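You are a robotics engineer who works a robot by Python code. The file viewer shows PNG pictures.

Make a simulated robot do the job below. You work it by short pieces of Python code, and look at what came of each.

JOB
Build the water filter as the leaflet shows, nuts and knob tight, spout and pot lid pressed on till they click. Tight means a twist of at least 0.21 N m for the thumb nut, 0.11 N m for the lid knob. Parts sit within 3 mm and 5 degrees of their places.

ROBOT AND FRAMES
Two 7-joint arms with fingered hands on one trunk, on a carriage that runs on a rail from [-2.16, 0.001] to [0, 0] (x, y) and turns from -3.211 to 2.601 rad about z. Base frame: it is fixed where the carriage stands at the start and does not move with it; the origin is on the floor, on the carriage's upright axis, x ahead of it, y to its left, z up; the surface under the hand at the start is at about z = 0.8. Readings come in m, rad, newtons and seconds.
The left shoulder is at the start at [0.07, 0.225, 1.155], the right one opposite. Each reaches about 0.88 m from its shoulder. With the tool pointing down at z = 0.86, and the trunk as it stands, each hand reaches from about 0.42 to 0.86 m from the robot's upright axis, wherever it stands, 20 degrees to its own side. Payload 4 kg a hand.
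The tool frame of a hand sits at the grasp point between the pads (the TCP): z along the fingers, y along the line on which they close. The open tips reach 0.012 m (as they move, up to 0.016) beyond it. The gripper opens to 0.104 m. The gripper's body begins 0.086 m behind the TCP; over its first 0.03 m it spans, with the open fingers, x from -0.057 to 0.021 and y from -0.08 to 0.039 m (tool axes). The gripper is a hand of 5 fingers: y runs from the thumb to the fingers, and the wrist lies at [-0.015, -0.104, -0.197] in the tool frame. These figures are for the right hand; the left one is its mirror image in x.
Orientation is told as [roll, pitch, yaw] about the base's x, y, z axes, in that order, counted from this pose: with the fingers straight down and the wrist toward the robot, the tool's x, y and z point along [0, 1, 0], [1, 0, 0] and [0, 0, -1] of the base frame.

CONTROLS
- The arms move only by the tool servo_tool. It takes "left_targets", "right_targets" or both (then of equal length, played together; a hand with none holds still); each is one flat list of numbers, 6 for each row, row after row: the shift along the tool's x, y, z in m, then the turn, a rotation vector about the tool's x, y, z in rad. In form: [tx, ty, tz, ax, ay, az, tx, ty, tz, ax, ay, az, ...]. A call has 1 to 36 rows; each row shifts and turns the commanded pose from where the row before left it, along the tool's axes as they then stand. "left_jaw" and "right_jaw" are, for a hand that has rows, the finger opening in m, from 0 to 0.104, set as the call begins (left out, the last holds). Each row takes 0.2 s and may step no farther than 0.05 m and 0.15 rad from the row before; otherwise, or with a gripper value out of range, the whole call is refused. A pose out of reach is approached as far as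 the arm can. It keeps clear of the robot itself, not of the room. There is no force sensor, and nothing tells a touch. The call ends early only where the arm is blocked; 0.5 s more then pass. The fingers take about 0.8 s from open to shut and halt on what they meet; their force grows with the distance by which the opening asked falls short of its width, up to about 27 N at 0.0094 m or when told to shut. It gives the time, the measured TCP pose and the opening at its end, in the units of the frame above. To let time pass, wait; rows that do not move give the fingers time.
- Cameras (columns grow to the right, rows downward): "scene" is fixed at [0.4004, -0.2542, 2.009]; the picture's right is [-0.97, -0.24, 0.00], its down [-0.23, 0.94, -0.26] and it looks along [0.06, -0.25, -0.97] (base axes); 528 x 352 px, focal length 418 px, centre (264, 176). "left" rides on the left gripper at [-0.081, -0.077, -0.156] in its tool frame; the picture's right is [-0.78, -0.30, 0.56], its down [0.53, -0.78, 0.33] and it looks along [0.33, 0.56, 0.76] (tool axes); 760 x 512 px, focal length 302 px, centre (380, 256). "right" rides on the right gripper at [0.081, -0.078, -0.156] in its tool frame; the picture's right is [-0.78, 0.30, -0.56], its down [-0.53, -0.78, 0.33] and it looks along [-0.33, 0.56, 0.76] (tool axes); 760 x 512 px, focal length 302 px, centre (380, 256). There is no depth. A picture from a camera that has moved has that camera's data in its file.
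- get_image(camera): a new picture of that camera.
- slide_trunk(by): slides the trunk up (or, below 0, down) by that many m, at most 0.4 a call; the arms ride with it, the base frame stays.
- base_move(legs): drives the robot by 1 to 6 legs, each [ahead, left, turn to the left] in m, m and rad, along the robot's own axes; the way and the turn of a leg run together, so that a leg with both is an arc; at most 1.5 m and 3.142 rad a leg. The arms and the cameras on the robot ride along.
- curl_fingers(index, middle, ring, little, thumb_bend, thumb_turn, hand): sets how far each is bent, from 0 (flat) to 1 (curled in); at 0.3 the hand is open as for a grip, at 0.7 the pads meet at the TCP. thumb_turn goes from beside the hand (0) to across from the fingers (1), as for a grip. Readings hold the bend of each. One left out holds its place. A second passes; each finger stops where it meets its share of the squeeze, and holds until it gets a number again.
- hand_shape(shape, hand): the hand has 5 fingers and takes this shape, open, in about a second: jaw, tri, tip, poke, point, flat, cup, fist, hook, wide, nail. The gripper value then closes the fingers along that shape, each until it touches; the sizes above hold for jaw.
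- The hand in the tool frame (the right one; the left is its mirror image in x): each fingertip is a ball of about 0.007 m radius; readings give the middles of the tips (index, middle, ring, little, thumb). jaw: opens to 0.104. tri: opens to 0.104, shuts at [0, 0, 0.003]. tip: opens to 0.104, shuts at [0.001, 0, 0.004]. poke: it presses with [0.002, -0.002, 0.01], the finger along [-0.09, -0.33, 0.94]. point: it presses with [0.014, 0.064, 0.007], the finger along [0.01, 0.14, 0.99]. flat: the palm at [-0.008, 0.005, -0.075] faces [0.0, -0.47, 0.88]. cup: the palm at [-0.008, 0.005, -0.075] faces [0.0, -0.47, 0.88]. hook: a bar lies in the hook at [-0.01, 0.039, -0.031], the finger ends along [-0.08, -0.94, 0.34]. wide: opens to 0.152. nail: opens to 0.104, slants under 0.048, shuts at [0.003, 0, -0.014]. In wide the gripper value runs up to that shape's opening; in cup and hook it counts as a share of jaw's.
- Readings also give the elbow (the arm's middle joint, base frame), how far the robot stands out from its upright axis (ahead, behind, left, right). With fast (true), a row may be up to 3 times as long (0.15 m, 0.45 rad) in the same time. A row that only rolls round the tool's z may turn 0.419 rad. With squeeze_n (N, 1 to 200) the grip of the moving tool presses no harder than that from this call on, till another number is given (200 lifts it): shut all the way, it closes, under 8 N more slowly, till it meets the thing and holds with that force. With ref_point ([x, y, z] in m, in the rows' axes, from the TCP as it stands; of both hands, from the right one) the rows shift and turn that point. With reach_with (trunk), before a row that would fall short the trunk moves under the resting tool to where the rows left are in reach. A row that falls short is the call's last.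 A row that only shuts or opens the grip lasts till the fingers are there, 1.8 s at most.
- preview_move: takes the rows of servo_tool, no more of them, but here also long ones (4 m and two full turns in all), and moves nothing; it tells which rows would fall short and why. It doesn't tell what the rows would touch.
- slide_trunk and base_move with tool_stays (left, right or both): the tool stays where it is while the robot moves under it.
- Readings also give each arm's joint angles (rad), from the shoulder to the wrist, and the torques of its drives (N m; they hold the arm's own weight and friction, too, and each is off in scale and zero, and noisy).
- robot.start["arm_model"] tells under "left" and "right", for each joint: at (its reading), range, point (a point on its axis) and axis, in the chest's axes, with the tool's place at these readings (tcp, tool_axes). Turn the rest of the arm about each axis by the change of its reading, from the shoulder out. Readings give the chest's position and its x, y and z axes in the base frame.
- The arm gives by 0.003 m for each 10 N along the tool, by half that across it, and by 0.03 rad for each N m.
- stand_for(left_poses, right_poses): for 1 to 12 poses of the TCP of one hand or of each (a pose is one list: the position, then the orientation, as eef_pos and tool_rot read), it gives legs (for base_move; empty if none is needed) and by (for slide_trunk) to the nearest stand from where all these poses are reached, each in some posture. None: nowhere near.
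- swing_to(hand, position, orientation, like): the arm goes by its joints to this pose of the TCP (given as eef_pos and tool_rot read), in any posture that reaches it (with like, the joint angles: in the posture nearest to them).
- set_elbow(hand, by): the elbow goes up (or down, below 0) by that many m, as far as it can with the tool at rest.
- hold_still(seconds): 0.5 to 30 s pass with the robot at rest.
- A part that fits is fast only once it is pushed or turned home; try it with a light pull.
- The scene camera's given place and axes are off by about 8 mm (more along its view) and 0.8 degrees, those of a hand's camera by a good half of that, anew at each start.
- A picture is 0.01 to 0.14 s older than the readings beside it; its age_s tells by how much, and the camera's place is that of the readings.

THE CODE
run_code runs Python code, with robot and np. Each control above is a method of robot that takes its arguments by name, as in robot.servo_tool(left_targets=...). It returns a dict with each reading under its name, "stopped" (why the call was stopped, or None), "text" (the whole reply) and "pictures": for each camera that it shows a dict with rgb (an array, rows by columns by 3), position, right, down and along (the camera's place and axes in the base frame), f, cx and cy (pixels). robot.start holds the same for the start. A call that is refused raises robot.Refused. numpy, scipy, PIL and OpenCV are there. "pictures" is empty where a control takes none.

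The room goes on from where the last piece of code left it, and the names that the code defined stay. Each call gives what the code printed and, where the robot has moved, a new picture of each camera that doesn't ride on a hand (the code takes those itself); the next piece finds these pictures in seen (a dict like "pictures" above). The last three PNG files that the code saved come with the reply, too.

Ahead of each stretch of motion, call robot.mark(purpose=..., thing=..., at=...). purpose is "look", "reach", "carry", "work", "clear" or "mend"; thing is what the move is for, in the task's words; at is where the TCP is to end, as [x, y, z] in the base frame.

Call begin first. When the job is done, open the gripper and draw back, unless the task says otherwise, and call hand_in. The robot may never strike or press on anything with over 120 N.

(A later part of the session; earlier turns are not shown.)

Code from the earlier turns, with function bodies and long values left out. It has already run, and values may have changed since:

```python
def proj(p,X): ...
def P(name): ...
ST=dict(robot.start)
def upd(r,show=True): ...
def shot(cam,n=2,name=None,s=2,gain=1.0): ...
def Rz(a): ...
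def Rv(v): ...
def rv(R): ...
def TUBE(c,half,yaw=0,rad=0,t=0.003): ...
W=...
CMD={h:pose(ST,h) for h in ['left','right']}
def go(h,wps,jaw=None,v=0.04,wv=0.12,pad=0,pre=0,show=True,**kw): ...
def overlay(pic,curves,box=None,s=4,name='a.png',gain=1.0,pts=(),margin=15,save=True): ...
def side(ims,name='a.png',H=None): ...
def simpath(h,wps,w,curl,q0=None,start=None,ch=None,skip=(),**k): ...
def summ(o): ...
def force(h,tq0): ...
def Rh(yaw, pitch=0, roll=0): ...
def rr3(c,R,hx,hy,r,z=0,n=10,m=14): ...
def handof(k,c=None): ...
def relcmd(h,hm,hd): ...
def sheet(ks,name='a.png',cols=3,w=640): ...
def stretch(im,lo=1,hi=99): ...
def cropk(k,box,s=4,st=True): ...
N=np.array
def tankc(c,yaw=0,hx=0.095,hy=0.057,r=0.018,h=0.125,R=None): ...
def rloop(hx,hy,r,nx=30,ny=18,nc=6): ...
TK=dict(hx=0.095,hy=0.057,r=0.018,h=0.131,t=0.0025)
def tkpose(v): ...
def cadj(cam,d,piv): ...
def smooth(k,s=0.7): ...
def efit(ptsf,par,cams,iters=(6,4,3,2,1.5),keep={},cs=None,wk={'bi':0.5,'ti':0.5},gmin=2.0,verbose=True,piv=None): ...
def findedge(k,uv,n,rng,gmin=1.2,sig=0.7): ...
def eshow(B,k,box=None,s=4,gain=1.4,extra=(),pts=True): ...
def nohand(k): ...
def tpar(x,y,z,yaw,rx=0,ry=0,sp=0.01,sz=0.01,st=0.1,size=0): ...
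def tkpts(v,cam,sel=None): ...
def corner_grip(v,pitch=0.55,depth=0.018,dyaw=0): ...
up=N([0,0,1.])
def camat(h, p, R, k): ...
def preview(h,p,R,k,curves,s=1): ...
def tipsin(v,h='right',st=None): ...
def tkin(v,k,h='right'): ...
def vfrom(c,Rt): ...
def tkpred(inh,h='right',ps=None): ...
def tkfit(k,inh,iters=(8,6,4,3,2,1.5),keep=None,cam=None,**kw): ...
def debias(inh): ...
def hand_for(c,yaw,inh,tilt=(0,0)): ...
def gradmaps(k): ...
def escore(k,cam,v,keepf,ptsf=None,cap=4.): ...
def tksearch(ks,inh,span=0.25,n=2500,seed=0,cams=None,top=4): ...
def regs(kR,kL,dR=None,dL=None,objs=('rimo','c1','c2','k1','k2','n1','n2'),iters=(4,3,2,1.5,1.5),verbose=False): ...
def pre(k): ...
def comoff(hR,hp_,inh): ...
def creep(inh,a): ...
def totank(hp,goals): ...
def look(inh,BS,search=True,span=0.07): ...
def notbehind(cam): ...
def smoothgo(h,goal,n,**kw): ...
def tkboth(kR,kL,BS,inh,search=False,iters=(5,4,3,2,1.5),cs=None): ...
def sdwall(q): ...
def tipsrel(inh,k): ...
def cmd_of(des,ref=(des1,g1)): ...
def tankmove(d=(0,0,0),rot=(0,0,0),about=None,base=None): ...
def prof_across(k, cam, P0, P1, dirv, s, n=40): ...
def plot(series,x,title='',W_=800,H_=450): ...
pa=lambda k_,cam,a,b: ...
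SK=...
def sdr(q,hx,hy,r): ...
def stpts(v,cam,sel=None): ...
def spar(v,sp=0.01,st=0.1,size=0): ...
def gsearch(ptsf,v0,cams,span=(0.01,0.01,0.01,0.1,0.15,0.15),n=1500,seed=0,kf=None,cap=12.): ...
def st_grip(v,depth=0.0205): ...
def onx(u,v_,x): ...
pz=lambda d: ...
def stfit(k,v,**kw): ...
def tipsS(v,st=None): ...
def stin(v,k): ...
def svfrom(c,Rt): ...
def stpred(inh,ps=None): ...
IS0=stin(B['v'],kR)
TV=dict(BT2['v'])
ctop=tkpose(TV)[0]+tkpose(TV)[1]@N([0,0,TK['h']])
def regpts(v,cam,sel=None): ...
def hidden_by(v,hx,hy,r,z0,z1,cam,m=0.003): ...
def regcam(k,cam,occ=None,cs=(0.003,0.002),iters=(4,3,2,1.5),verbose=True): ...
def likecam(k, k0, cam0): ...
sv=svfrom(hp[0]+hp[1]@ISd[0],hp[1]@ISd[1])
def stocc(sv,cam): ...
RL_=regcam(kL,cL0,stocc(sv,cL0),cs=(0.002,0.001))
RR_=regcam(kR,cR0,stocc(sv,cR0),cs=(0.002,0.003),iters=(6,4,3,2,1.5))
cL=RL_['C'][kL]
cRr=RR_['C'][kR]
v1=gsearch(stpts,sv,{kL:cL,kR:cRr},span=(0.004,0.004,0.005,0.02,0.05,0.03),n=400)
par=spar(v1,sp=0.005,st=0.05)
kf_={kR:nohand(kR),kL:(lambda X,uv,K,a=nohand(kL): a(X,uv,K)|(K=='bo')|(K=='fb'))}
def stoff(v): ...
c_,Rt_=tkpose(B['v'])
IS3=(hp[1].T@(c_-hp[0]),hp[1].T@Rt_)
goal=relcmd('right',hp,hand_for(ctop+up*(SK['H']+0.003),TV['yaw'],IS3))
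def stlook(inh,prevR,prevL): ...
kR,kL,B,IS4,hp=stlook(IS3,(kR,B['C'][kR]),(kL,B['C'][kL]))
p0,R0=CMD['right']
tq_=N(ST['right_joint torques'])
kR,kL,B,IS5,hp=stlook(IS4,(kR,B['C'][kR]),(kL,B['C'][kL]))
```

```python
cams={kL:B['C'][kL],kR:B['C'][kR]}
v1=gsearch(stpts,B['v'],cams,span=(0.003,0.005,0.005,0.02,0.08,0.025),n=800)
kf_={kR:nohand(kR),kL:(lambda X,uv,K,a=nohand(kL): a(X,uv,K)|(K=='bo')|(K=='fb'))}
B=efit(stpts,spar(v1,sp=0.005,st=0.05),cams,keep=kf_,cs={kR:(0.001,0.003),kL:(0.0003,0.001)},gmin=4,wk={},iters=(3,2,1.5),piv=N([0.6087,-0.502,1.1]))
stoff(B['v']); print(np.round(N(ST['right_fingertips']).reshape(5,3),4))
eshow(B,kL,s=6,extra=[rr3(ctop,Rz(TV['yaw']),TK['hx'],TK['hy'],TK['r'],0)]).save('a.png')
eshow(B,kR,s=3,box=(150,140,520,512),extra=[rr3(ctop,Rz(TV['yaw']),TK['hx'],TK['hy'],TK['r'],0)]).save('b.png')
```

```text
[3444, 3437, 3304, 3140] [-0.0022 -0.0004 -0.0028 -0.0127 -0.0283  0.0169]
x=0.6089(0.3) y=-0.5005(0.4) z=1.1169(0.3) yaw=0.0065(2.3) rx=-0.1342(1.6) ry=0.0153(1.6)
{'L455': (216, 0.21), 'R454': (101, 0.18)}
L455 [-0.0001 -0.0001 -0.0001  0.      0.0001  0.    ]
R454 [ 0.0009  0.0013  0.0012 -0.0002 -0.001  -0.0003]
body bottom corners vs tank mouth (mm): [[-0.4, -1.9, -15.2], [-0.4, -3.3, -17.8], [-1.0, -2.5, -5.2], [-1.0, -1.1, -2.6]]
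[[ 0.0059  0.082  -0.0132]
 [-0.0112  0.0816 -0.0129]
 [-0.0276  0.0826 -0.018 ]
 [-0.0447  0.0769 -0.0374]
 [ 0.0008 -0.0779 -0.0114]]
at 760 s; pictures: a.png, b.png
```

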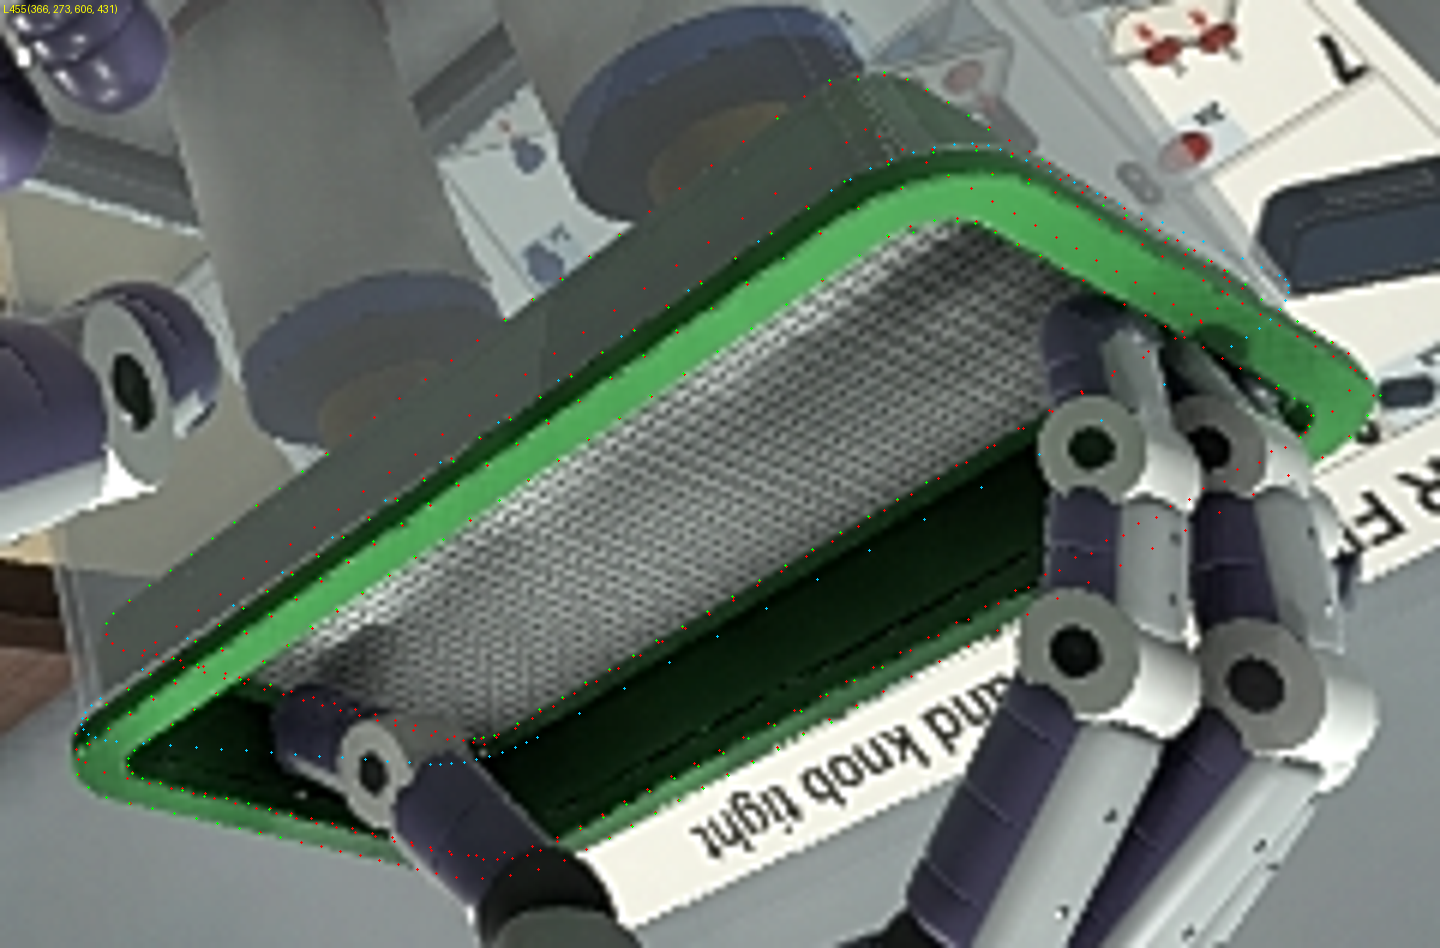

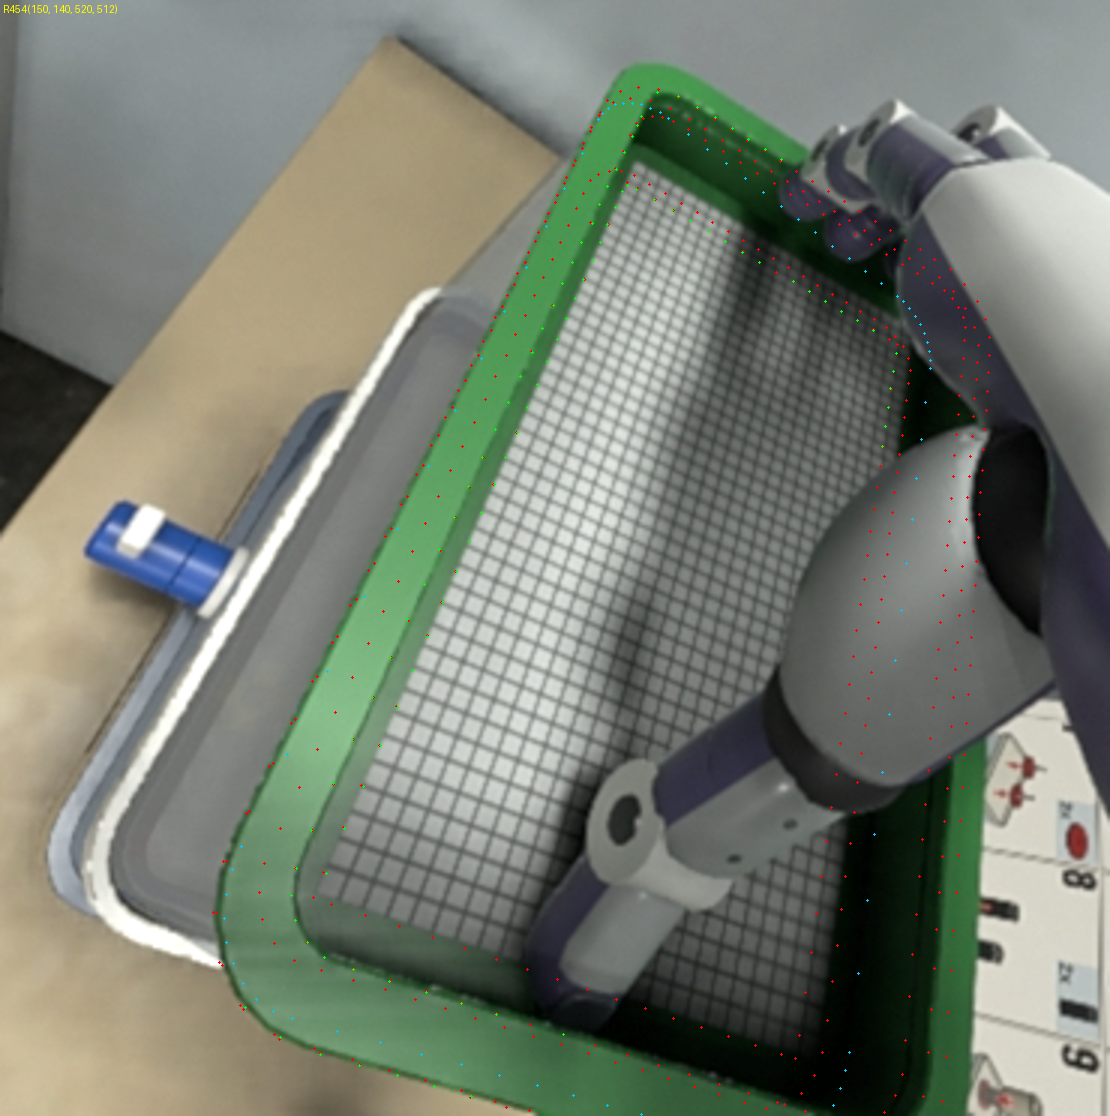

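```python
kR2=shot('right',2); kL2=shot('left',2)
cR2=likecam(kR2,kR,B['C'][kR]); cL2=likecam(kL2,kL,B['C'][kL])
res_={}
for k_,c_ in [(kR2,cR2),(kL2,cL2)]:
    v1=gsearch(stpts,B['v'],{k_:c_},span=(0.004,0.005,0.008,0.03,0.1,0.06),n=2500)
    kf_={k_:nohand(k_)}
    res_[k_]=efit(stpts,spar(v1,sp=0.005,st=0.05),{k_:c_},keep=kf_,gmin=4,wk={},iters=(3,2,1.5)); stoff(res_[k_]['v'])
eshow(res_[kL2],kL2,s=6,extra=[rr3(ctop,Rz(TV['yaw']),TK['hx'],TK['hy'],TK['r'],0)]).save('a.png')
eshow(res_[kR2],kR2,s=3,box=(150,140,520,512)).save('b.png')
```

```text
pic R456
pic L457
[1388, 1322, 1318, 1315] [ 0.0012  0.0022  0.008  -0.0052 -0.0295  0.0096]
x=0.6096(0.1) y=-0.4984(0.2) z=1.1244(0.6) yaw=0.0050(1.7) rx=-0.1350(2.9) ry=0.0200(6.5)
{'R456': (121, 0.18)}
body bottom corners vs tank mouth (mm): [[0.4, 0.3, -7.3], [0.3, -1.4, -10.7], [-0.4, -0.6, 2.0], [-0.3, 1.1, 5.4]]
[2621, 2584, 2581, 2489] [ 0.0006  0.0014  0.0005  0.0204  0.0115 -0.0105]
x=0.6091(0.2) y=-0.5000(0.4) z=1.1171(0.2) yaw=0.0092(3.0) rx=-0.1333(1.4) ry=0.0137(1.4)
{'L457': (216, 0.21)}
body bottom corners vs tank mouth (mm): [[-0.2, -1.6, -15.1], [-0.2, -2.5, -17.4], [-0.5, -1.7, -4.9], [-0.5, -0.8, -2.6]]
at 760 s; pictures: a.png, b.png
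```

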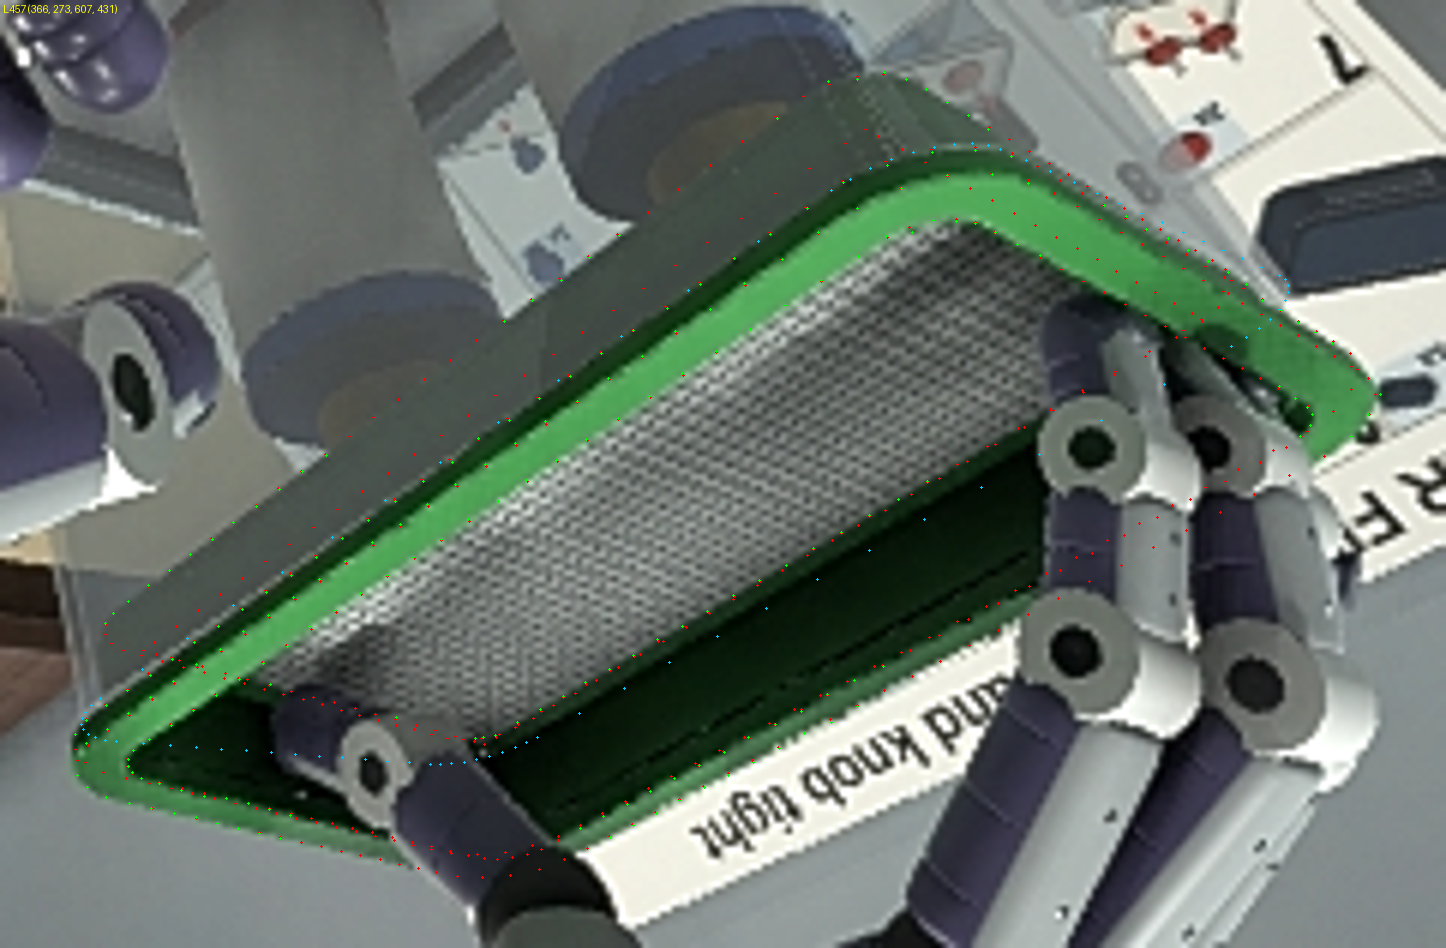

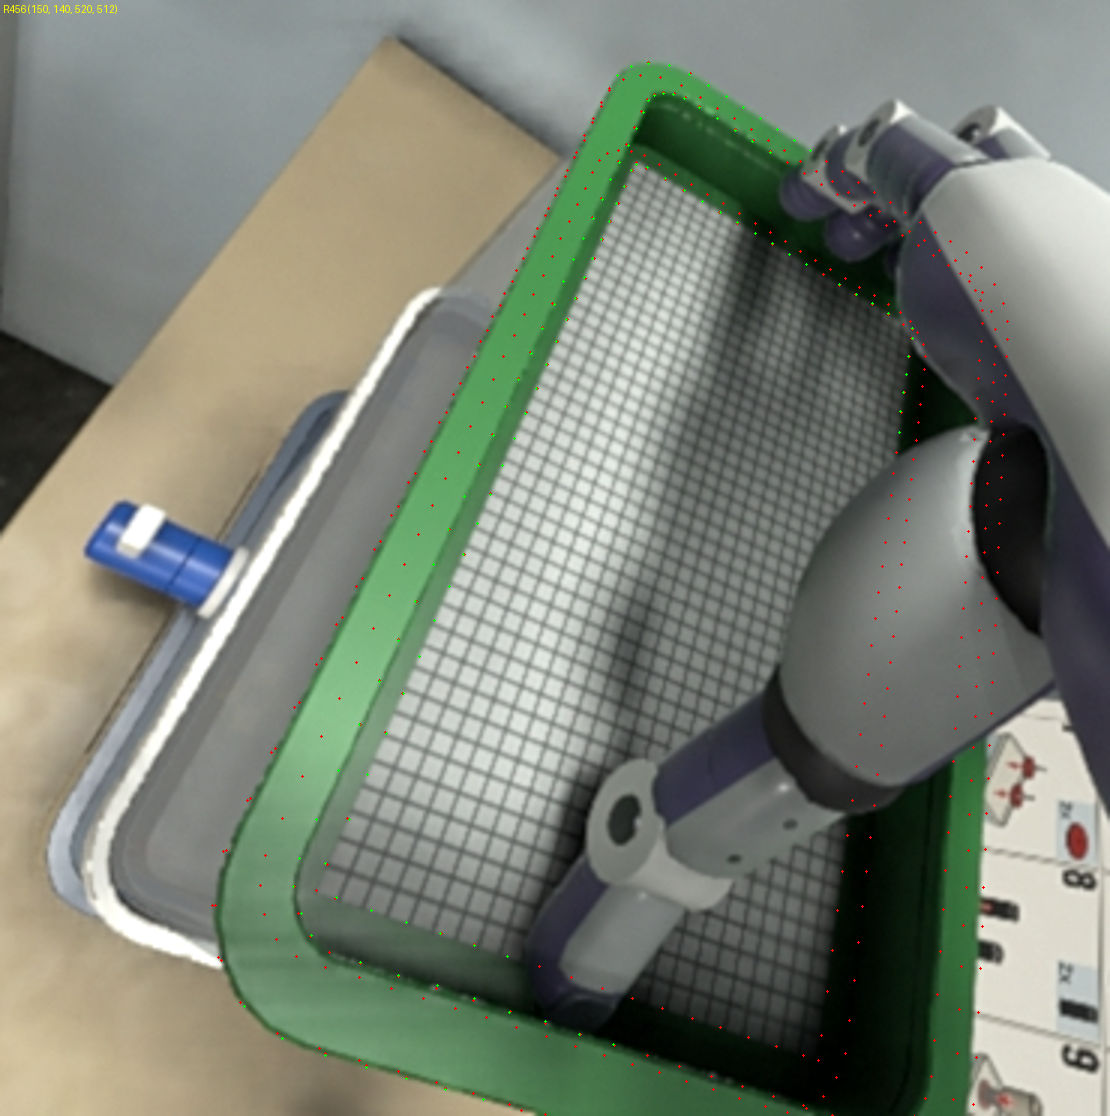

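```python
robot.mark(purpose='mend',thing='strainer',at=[0.609,-0.498,1.09])
p0,R0=CMD['right']
pa_=p0+N([0,0.0005,0.0125]); pb_=pa_+N([0.0008,0.0025,0])
piv_=N([0.61,-0.445,1.104]); M=Rv(N([0.10,0,0]))
pc_=piv_+M@(pb_-piv_)-up*0.0015; print(pc_-pb_)
r=go('right',[(pa_,R0,0.006),(pb_,R0,0.0015),(pc_,M@R0,0.002,0.03)],pad=0)
print('F',force('right',tq_))
def stlookL(v,prevL,span=(0.003,0.004,0.008,0.02,0.1,0.04)):
    kL=shot('left',3); cL0=likecam(kL,*prevL); a=regcam(kL,cL0,stocc(v,cL0),cs=(0.002,0.0005),verbose=False); cL=a['C'][kL]
    v1=gsearch(stpts,v,{kL:cL},span=span,n=1500)
    B=efit(stpts,spar(v1,sp=0.005,st=0.05),{kL:cL},keep={kL:nohand(kL)},gmin=4,wk={},iters=(3,2,1.5)); stoff(B['v'])
    c,Rt=tkpose(B['v']); cor=N([[sx*0.09,sy*0.055,-SK['tf']] for sx,sy in [(-1,1),(1,1),(1,-1),(-1,-1)]]); print('flange over tank top (mm)',np.round(((cor@Rt.T+c)[:,2]-ctop[2])*1e3,1))
    return kL,B
vg=dict(res_[kL2]['v']); vg['z']-=0.005; vg['rx']+=0.08; vg['y']+=0.002
kL,BLs=stlookL(vg,(kL2,cL2))
eshow(BLs,kL,s=6,extra=[rr3(ctop,Rz(TV['yaw']),TK['hx'],TK['hy'],TK['r'],0)]).save('a.png')
```

```text
[ 0.      0.0006 -0.0068]
right t 761.7 pos [ 0.6087 -0.4971  1.0946] err mm [0.1 0.7 1. ] rot err [-0.002 -0.002 -0.002] w 0.1505 
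  q [1.494, 0.33, -1.0, 0.817, 1.25, -1.222, -0.058] el [0.1937, -0.4696, 1.19] chest z 1.2019 
  tq [21.76, 0.74, 4.47, 4.39, 0.29, 1.12, 0.03]
F [ 2.1412 -0.8842  0.5896]
pic L458
[2641, 2638, 2637, 2623] [ 0.0006 -0.0009 -0.0012 -0.009   0.0293  0.0021]
x=0.6098(0.2) y=-0.5002(0.4) z=1.1107(0.2) yaw=0.0035(2.7) rx=-0.0291(1.1) ry=0.0155(1.2)
{'L458': (238, 0.18)}
body bottom corners vs tank mouth (mm): [[0.8, 1.5, -16.7], [0.7, -0.3, -19.3], [-0.2, -0.3, -16.6], [-0.2, 1.5, -13.9]]
flange over tank top (mm) [2.8 0.1 3.3 6. ]
at 762 s; pictures: scene, a.png
```

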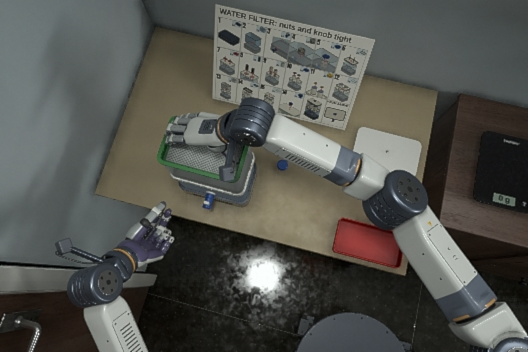

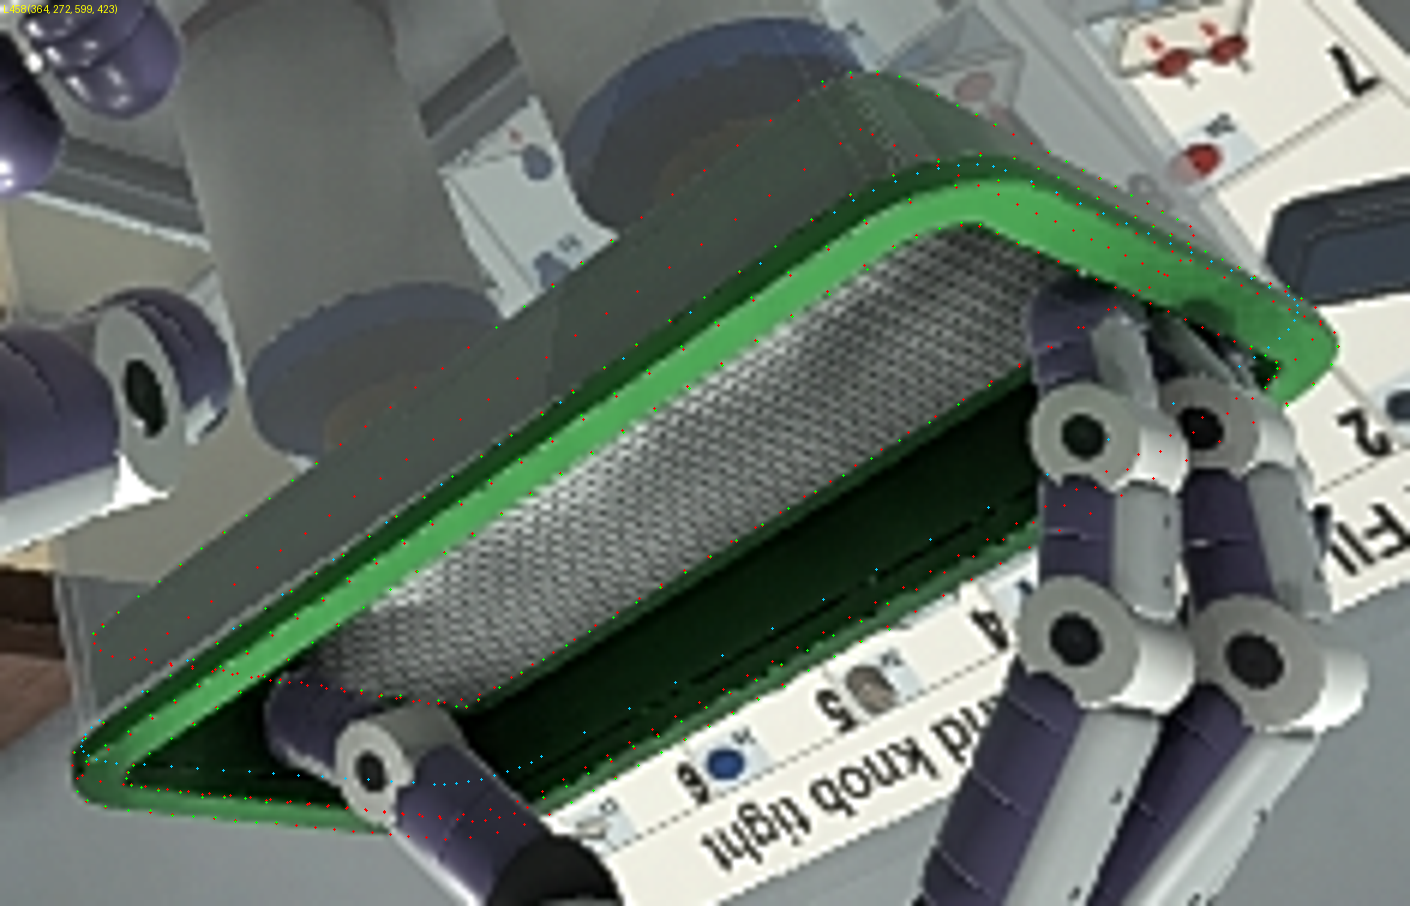

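```python
robot.mark(purpose='carry',thing='strainer',at=[0.609,-0.498,1.091])
p0,R0=CMD['right']; M=Rv(N([0.025,-0.012,0]))
r=go('right',[(p0+N([0,-0.0005,-0.003]),M@R0,0.0015)],pad=0)
print('F',force('right',tq_))
robot.mark(purpose='clear',thing='strainer',at=[0.609,-0.498,1.14])
p0,R0=CMD['right']
r=go('right',[(p0+up*0.002,R0,0.002),(p0+up*0.004,R0,0.002)],jaw=0.14,pad=0)
vg=dict(BLs['v']); vg['z']-=0.003; vg['rx']=0; vg['ry']=0
kL,BLs=stlookL(vg,(kL,BLs['C'][kL]),span=(0.002,0.002,0.003,0.02,0.03,0.02))
eshow(BLs,kL,s=6,extra=[rr3(ctop,Rz(TV['yaw']),TK['hx'],TK['hy'],TK['r'],0)]).save('a.png')
kS=shot('scene',3)
cropk(kS,(340,110,445,195),12,st=False).save('b.png')
side([cropk('L24',(410,300,700,512),3.3,st=False),cropk('L28',(350,170,530,380),4,st=False)],'c.png',H=800)
```

```text
right t 762.8 pos [ 0.6067 -0.4971  1.0912] err mm [-1.9  1.2  0.6] rot err [ 0.001 -0.005  0.004] w 0.1509 
  q [1.477, 0.34, -0.981, 0.82, 1.267, -1.208, -0.068] el [0.1887, -0.4723, 1.1838] chest z 1.2019 
  tq [22.03, 0.34, 4.28, 3.52, 0.24, 1.11, -0.07]
F [ 0.3148 -0.2427  0.9174]
right t 763.7 pos [ 0.6094 -0.4979  1.0962] err mm [0.8 0.4 1.6] rot err [ 0.001 -0.005  0.006] w 0.1398 
  q [1.487, 0.333, -0.979, 0.808, 1.269, -1.215, -0.075] el [0.1906, -0.4714, 1.1878] chest z 1.2019 
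  tq [21.3, 0.16, 3.98, 3.51, 0.23, 1.0, -0.07]
pic L459
[2893, 2889, 2888, 2887] [-0.0008 -0.      0.0001  0.0146  0.0045 -0.0052]
x=0.6088(0.2) y=-0.5012(0.4) z=1.1076(0.2) yaw=0.0124(2.7) rx=0.0002(1.1) ry=-0.0013(1.2)
{'L459': (258, 0.2)}
body bottom corners vs tank mouth (mm): [[-0.2, 0.4, -19.8], [-0.2, 0.2, -19.6], [-0.4, 0.2, -19.6], [-0.4, 0.4, -19.8]]
flange over tank top (mm) [-0.2  0.1  0.1 -0.2]
pic S460
at 764 s; pictures: scene, a.png, b.png, c.png
```

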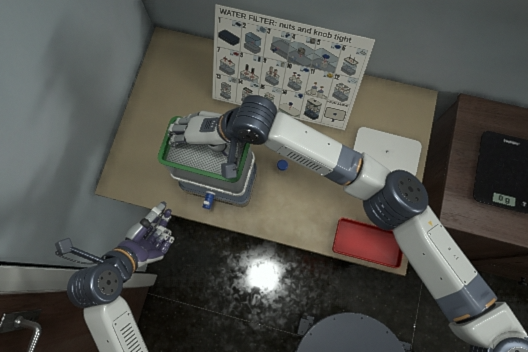

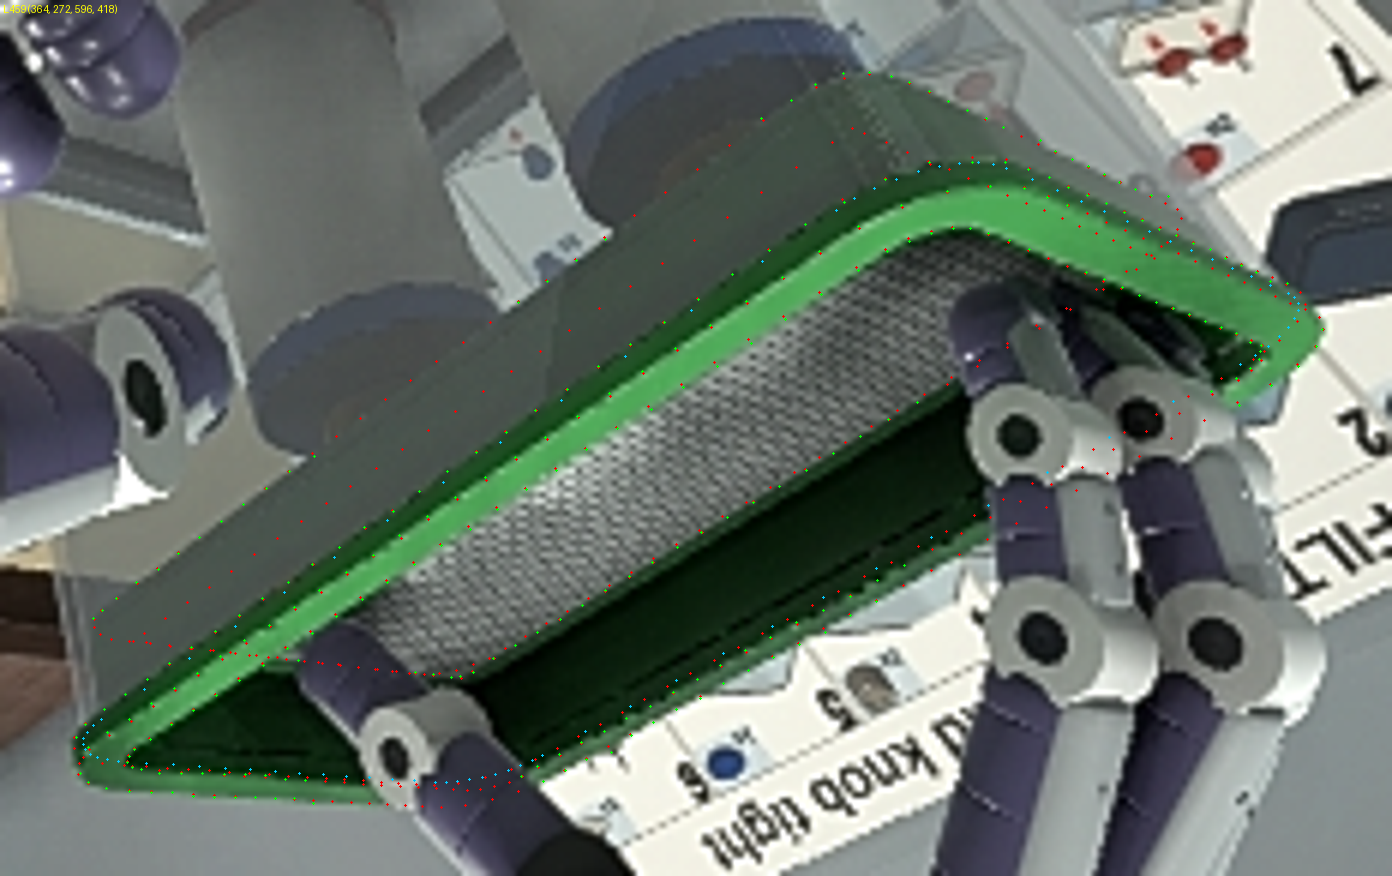

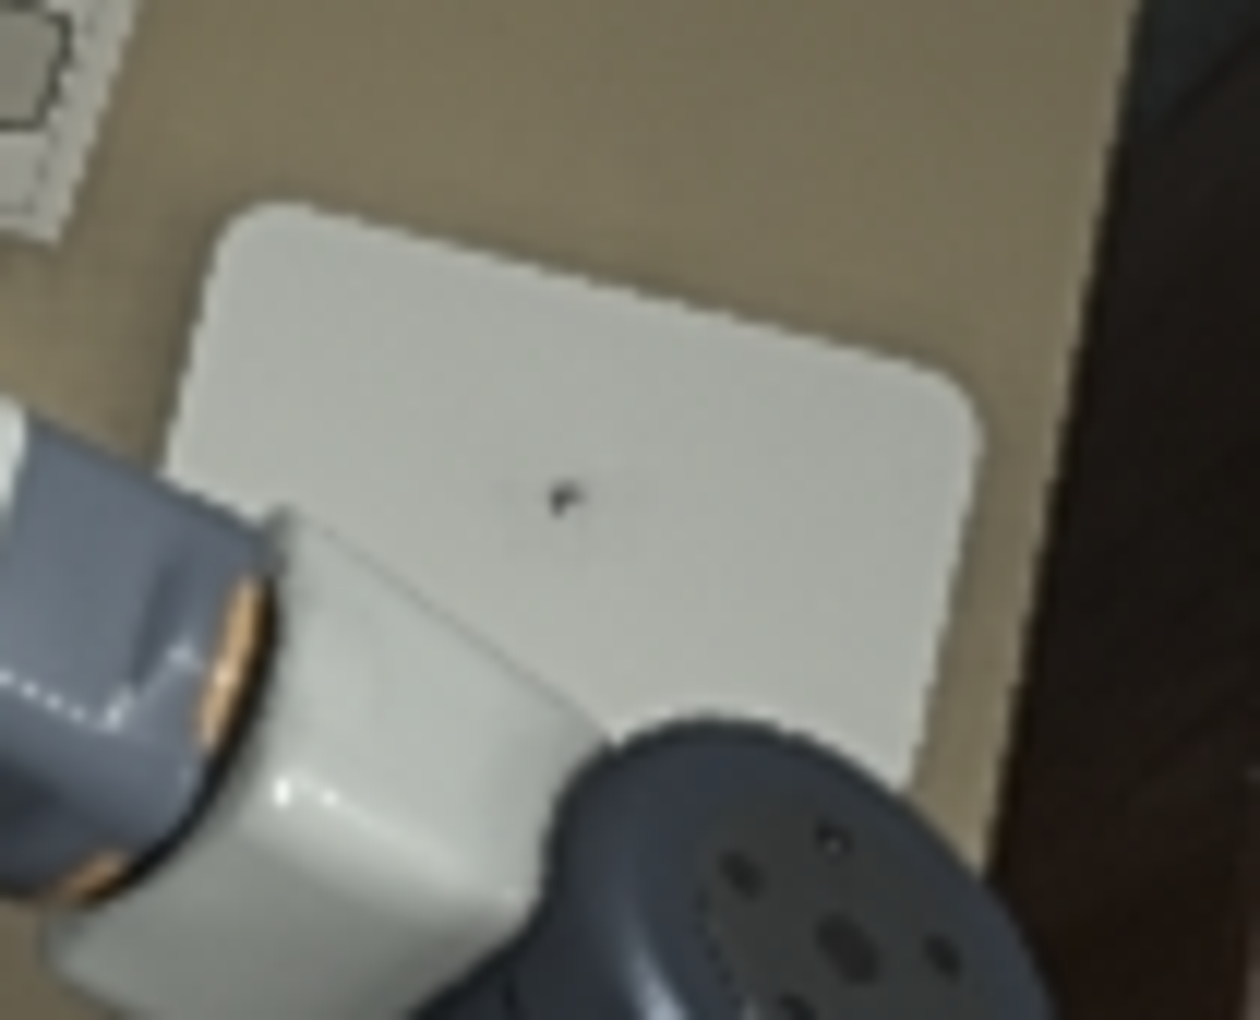

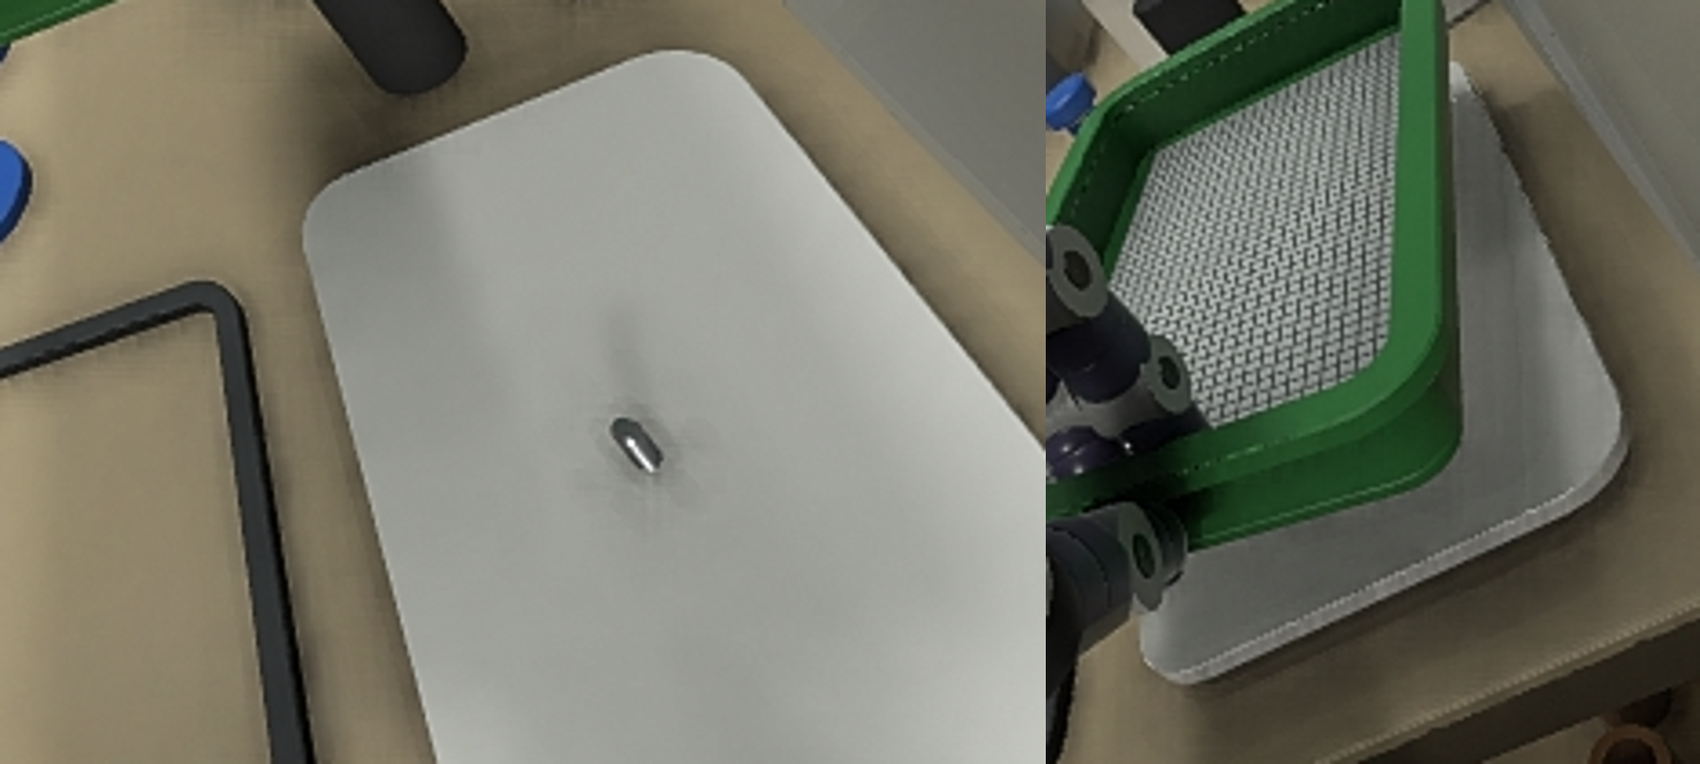

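```python
SVF=dict(BLs['v']); cLF=(kL,BLs['C'][kL])
W['strainer']=TUBE(N([0.6088,-0.5012,1.1076-0.012]),N([0.097,0.0594,0.012]),-0.01,0.018,0.009)
p0,R0=CMD['right']
LID=N([0.1477,-0.7054,0.8124]); Rl_=Rh(-0.5,0)
w1=[(p0+up*0.012,R0,0.012),(p0+N([-0.004,0,0.04]),R0,0.025),(N([0.40,-0.56,1.135]),Rh(-0.12,0),0.045),(N([0.20,-0.675,0.96]),Rh(-0.42,0),0.045),(LID+up*0.065,Rl_,0.03)]
o=simpath('right',w1,0.125,0); summ(o); print([e[5] for e in o[:9]])
if min(e[5][0] for e in o[2:])>10 and max(e[3] for e in o)<0.002:
    r=go('right',w1[:2],jaw=0.125,pad=0,show=False) if False else None
    robot.mark(purpose='reach',thing='lid',at=[0.148,-0.705,0.824])
    r=go('right',w1,jaw=0.134,pad=0)
    upd(robot.hand_shape(shape='tip',hand='right'),False)
    print(ST['right_gripper_width'],np.round(N(ST['right_fingertips']).reshape(5,3),4))
    kR=shot('right',3,name='r.png',s=2); kL=shot('left',3,name='l.png',s=2); kS=shot('scene',3)
```

```text
n 19 min clear (11, 'thumb', 'strainer') maxerr 0.0 max dq 0.24 q4max 1.81 end q [ 0.72  1.63 -1.15  1.7   1.46 -0.5   0.15] el [-0.21 -0.53  1.21] min el z 1.162
[(11, 'thumb', 'strainer'), (14, 'thumb', 'strainer'), (24, 'thumb', 'strainer'), (26, 'thumb', 'strainer'), (28, 'middle', 'strainer'), (24, 'middle', 'strainer'), (24, 'index', 'strainer'), (47, 'index', 'strainer'), (71, 'index', 'strainer')]
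right t 768.0 pos [ 0.1488 -0.704   0.8781] err mm [1.1 1.4 0.7] rot err [ 0.002 -0.006  0.003] w 0.1329 
  q [0.728, 1.637, -1.157, 1.703, 1.477, -0.492, 0.138] el [-0.2086, -0.5329, 1.2088] chest z 1.1994 
  tq [6.24, 12.78, 6.34, 0.78, -0.07, 1.08, 0.07]
0.1031 [[ 0.      0.0584  0.0025]
 [-0.0089 -0.0041 -0.0448]
 [-0.0249 -0.0066 -0.0502]
 [-0.0374 -0.0088 -0.0563]
 [ 0.0002 -0.0599  0.0007]]
pic R461
pic L462
pic S463
at 769 s; pictures: scene, r.png, l.png
```

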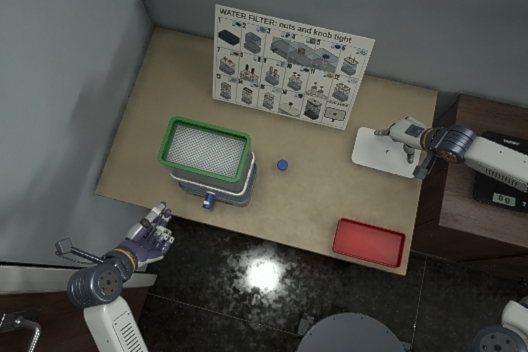

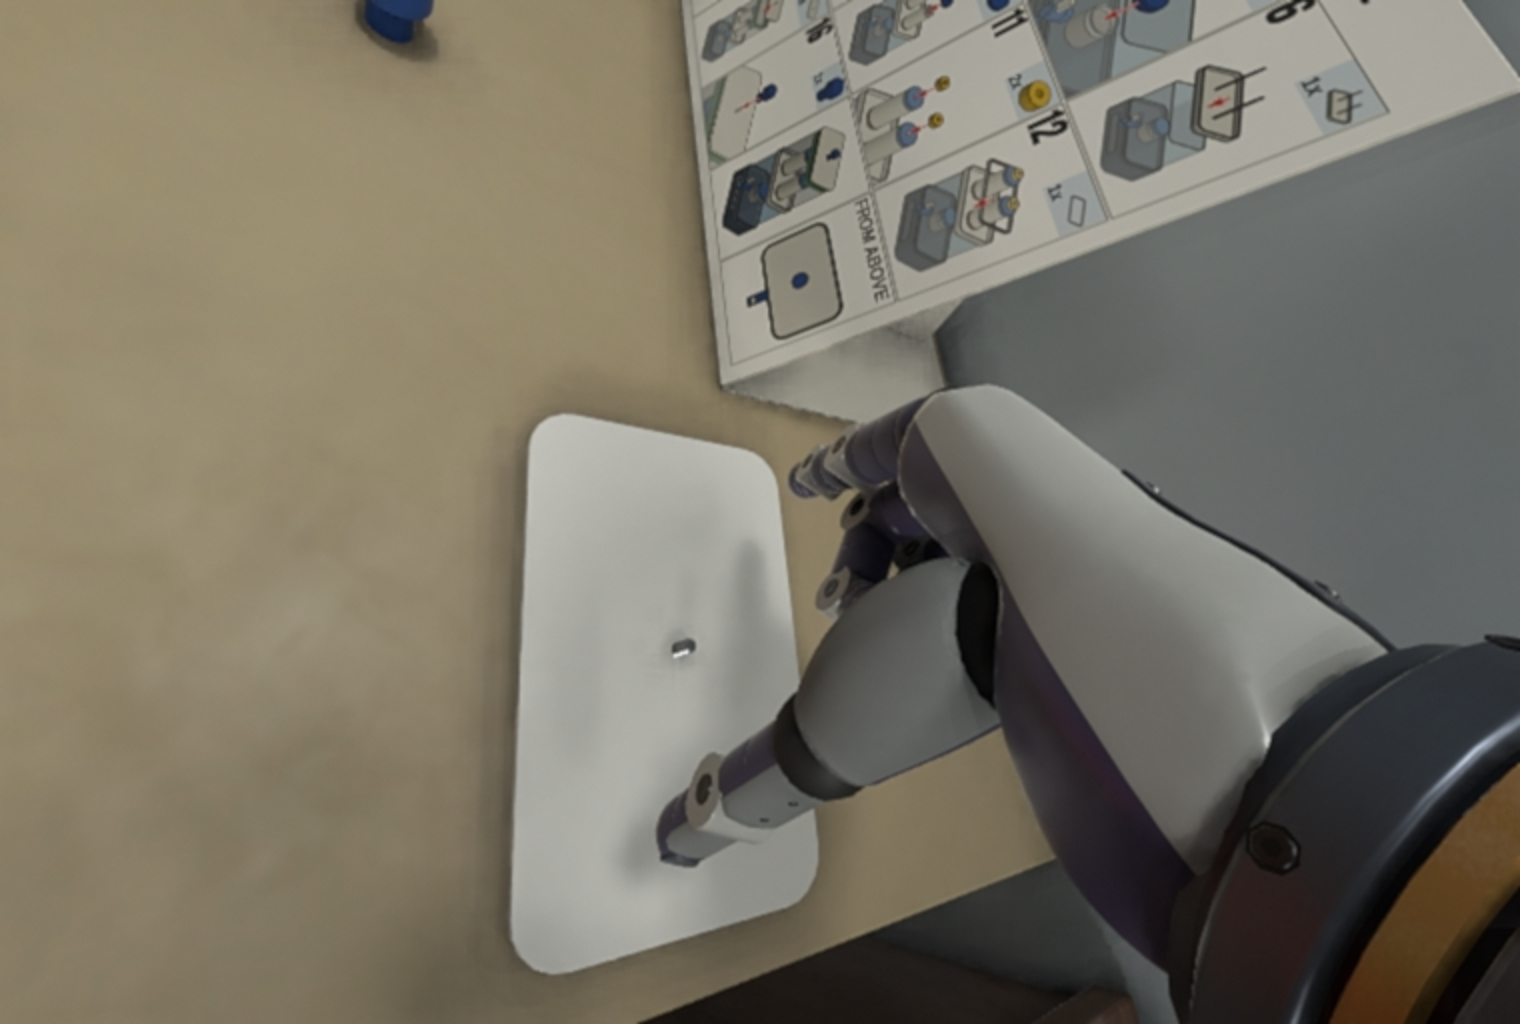

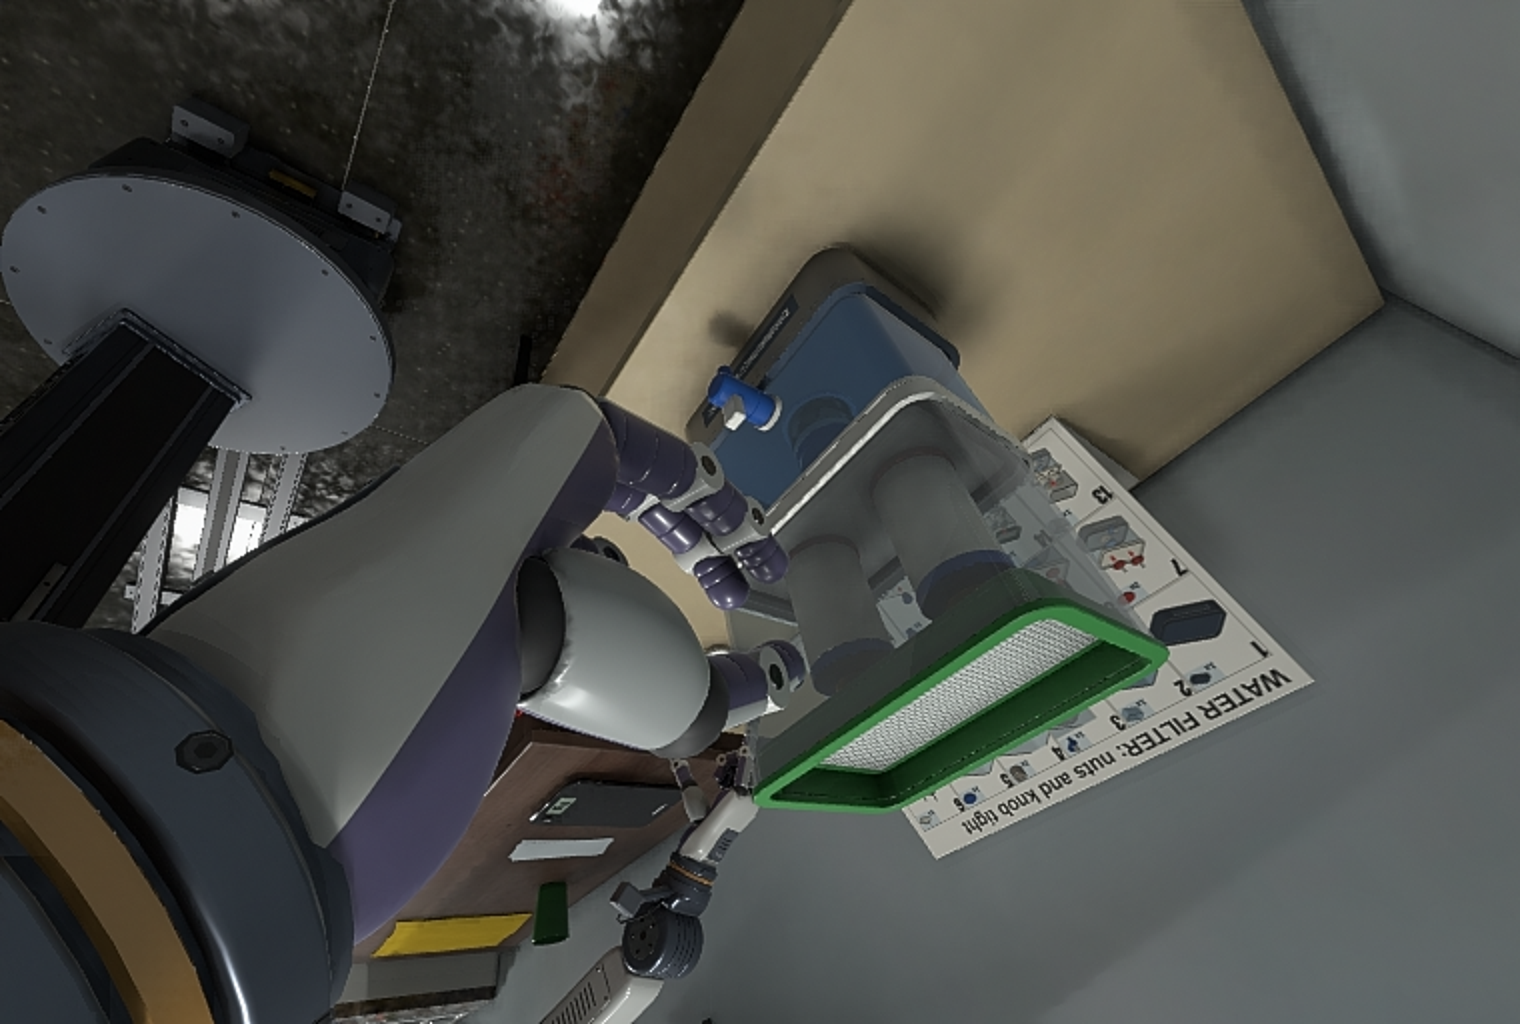

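```python
LK=dict(hx=0.0973,hy=0.0598,r=0.0185,tf=0.004,sx=0.0865,sy=0.0493,rs=0.009,H=0.011)
def ldpts(v,cam,sel=None):
    c,R=tkpose(v); cp=R.T@(N(cam['position'])-c); X=[];T=[];K=[]; new=sel is None; sel={} if new else sel
    def add(nm,hx,hy,r,z,test,nc=6):
        o,t=rloop(hx,hy,r,26,16,nc); p=np.c_[o,np.full(len(o),z)]; nrm=np.c_[t[:,1],-t[:,0]]
        if new: sel[nm]=test(p,((cp[:2]-o)*nrm).sum(1)/np.linalg.norm(cp-p,axis=1))
        X.append(p); T.append(np.c_[t,np.zeros(len(o))]); K.extend([nm if q else 'x' for q in sel[nm]])
    at=lambda p,z:(p+(cp-p)*((z-p[:,2])/(cp[2]-p[:,2]))[:,None])
    add('fo',v['hx'],v['hy'],v['r'],0,lambda p,f_:(f_<0.0)|(f_>0.45))
    add('fb',v['hx'],v['hy'],v['r'],-v['tf'],lambda p,f_:(f_>0.0))
    add('bo',v['sx'],v['sy'],v['rs'],-v['H'],lambda p,f_:(f_>0.1)&((sdr(at(p,-v['tf']),v['hx'],v['hy'],v['r'])>0.003)|(cp[2]<-v['tf'])))
    return np.vstack(X)@R.T+c,np.vstack(T)@R.T,N(K),sel
def lpar(v,sp=0.01,st=0.1,size=0):
    p={n:(v[n],sp) for n in 'xyz'}; p.update({n:(v[n],st) for n in ('yaw','rx','ry')})
    for n in LK: p[n]=(LK[n],size if n in('hx','hy','r','tf') else 0)
    return p
LV=dict(x=0.1477,y=-0.7054,z=0.8124,yaw=-0.024,rx=0,ry=0,**LK)
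par=lpar(LV,sp=0.004,size=0.001); par['rx']=par['ry']=(0,0)
kss=[kR,kS,'L24']
BLd=efit(ldpts,par,{k_:P(k_) for k_ in kss},keep={kR:nohand(kR),kS:nohand(kS),'L24':(lambda X,uv,K:uv[:,1]>330)},cs={k_:(0.001,0.003) for k_ in kss},iters=(6,4,3,2,1.5),gmin=4,wk={})
LV=dict(BLd['v']); cl=N([LV['x'],LV['y'],LV['z']])
ims=[]
for k_ in ('L24',kR):
    cam=BLd['C'][k_]; uv=proj(cam,cl[None]+up*0.005)[0]; box=(int(uv[0])-20,int(uv[1])-20,int(uv[0])+20,int(uv[1])+20)
    a=np.linspace(0,2*np.pi,16,endpoint=False); rings=[cl+np.c_[0.003*np.cos(a),0.003*np.sin(a),np.full(16,z)] for z in (0,0.009,0.012)]
    ims.append(overlay(cam,rings,box=box,s=20,save=False))
side(ims,'a.png',H=800)
```

```text
x=0.1489(0.6) y=-0.7060(0.6) z=0.8128(1.0) yaw=-0.0231(2.3) hx=0.0970(0.3) hy=0.0592(0.2) r=0.0181(0.4) tf=0.0028(0.8)
{'R461': (98, 0.1), 'S463': (61, 0.04), 'L24': (56, 0.03)}
R461 [-0.001  -0.0001  0.0003 -0.0009  0.0018  0.0003]
S463 [ 0.0007  0.     -0.0001 -0.0001  0.0003  0.0003]
L24 [ 0.0002  0.0001 -0.0003 -0.0001 -0.0003 -0.0007]
at 769 s; pictures: a.png
```

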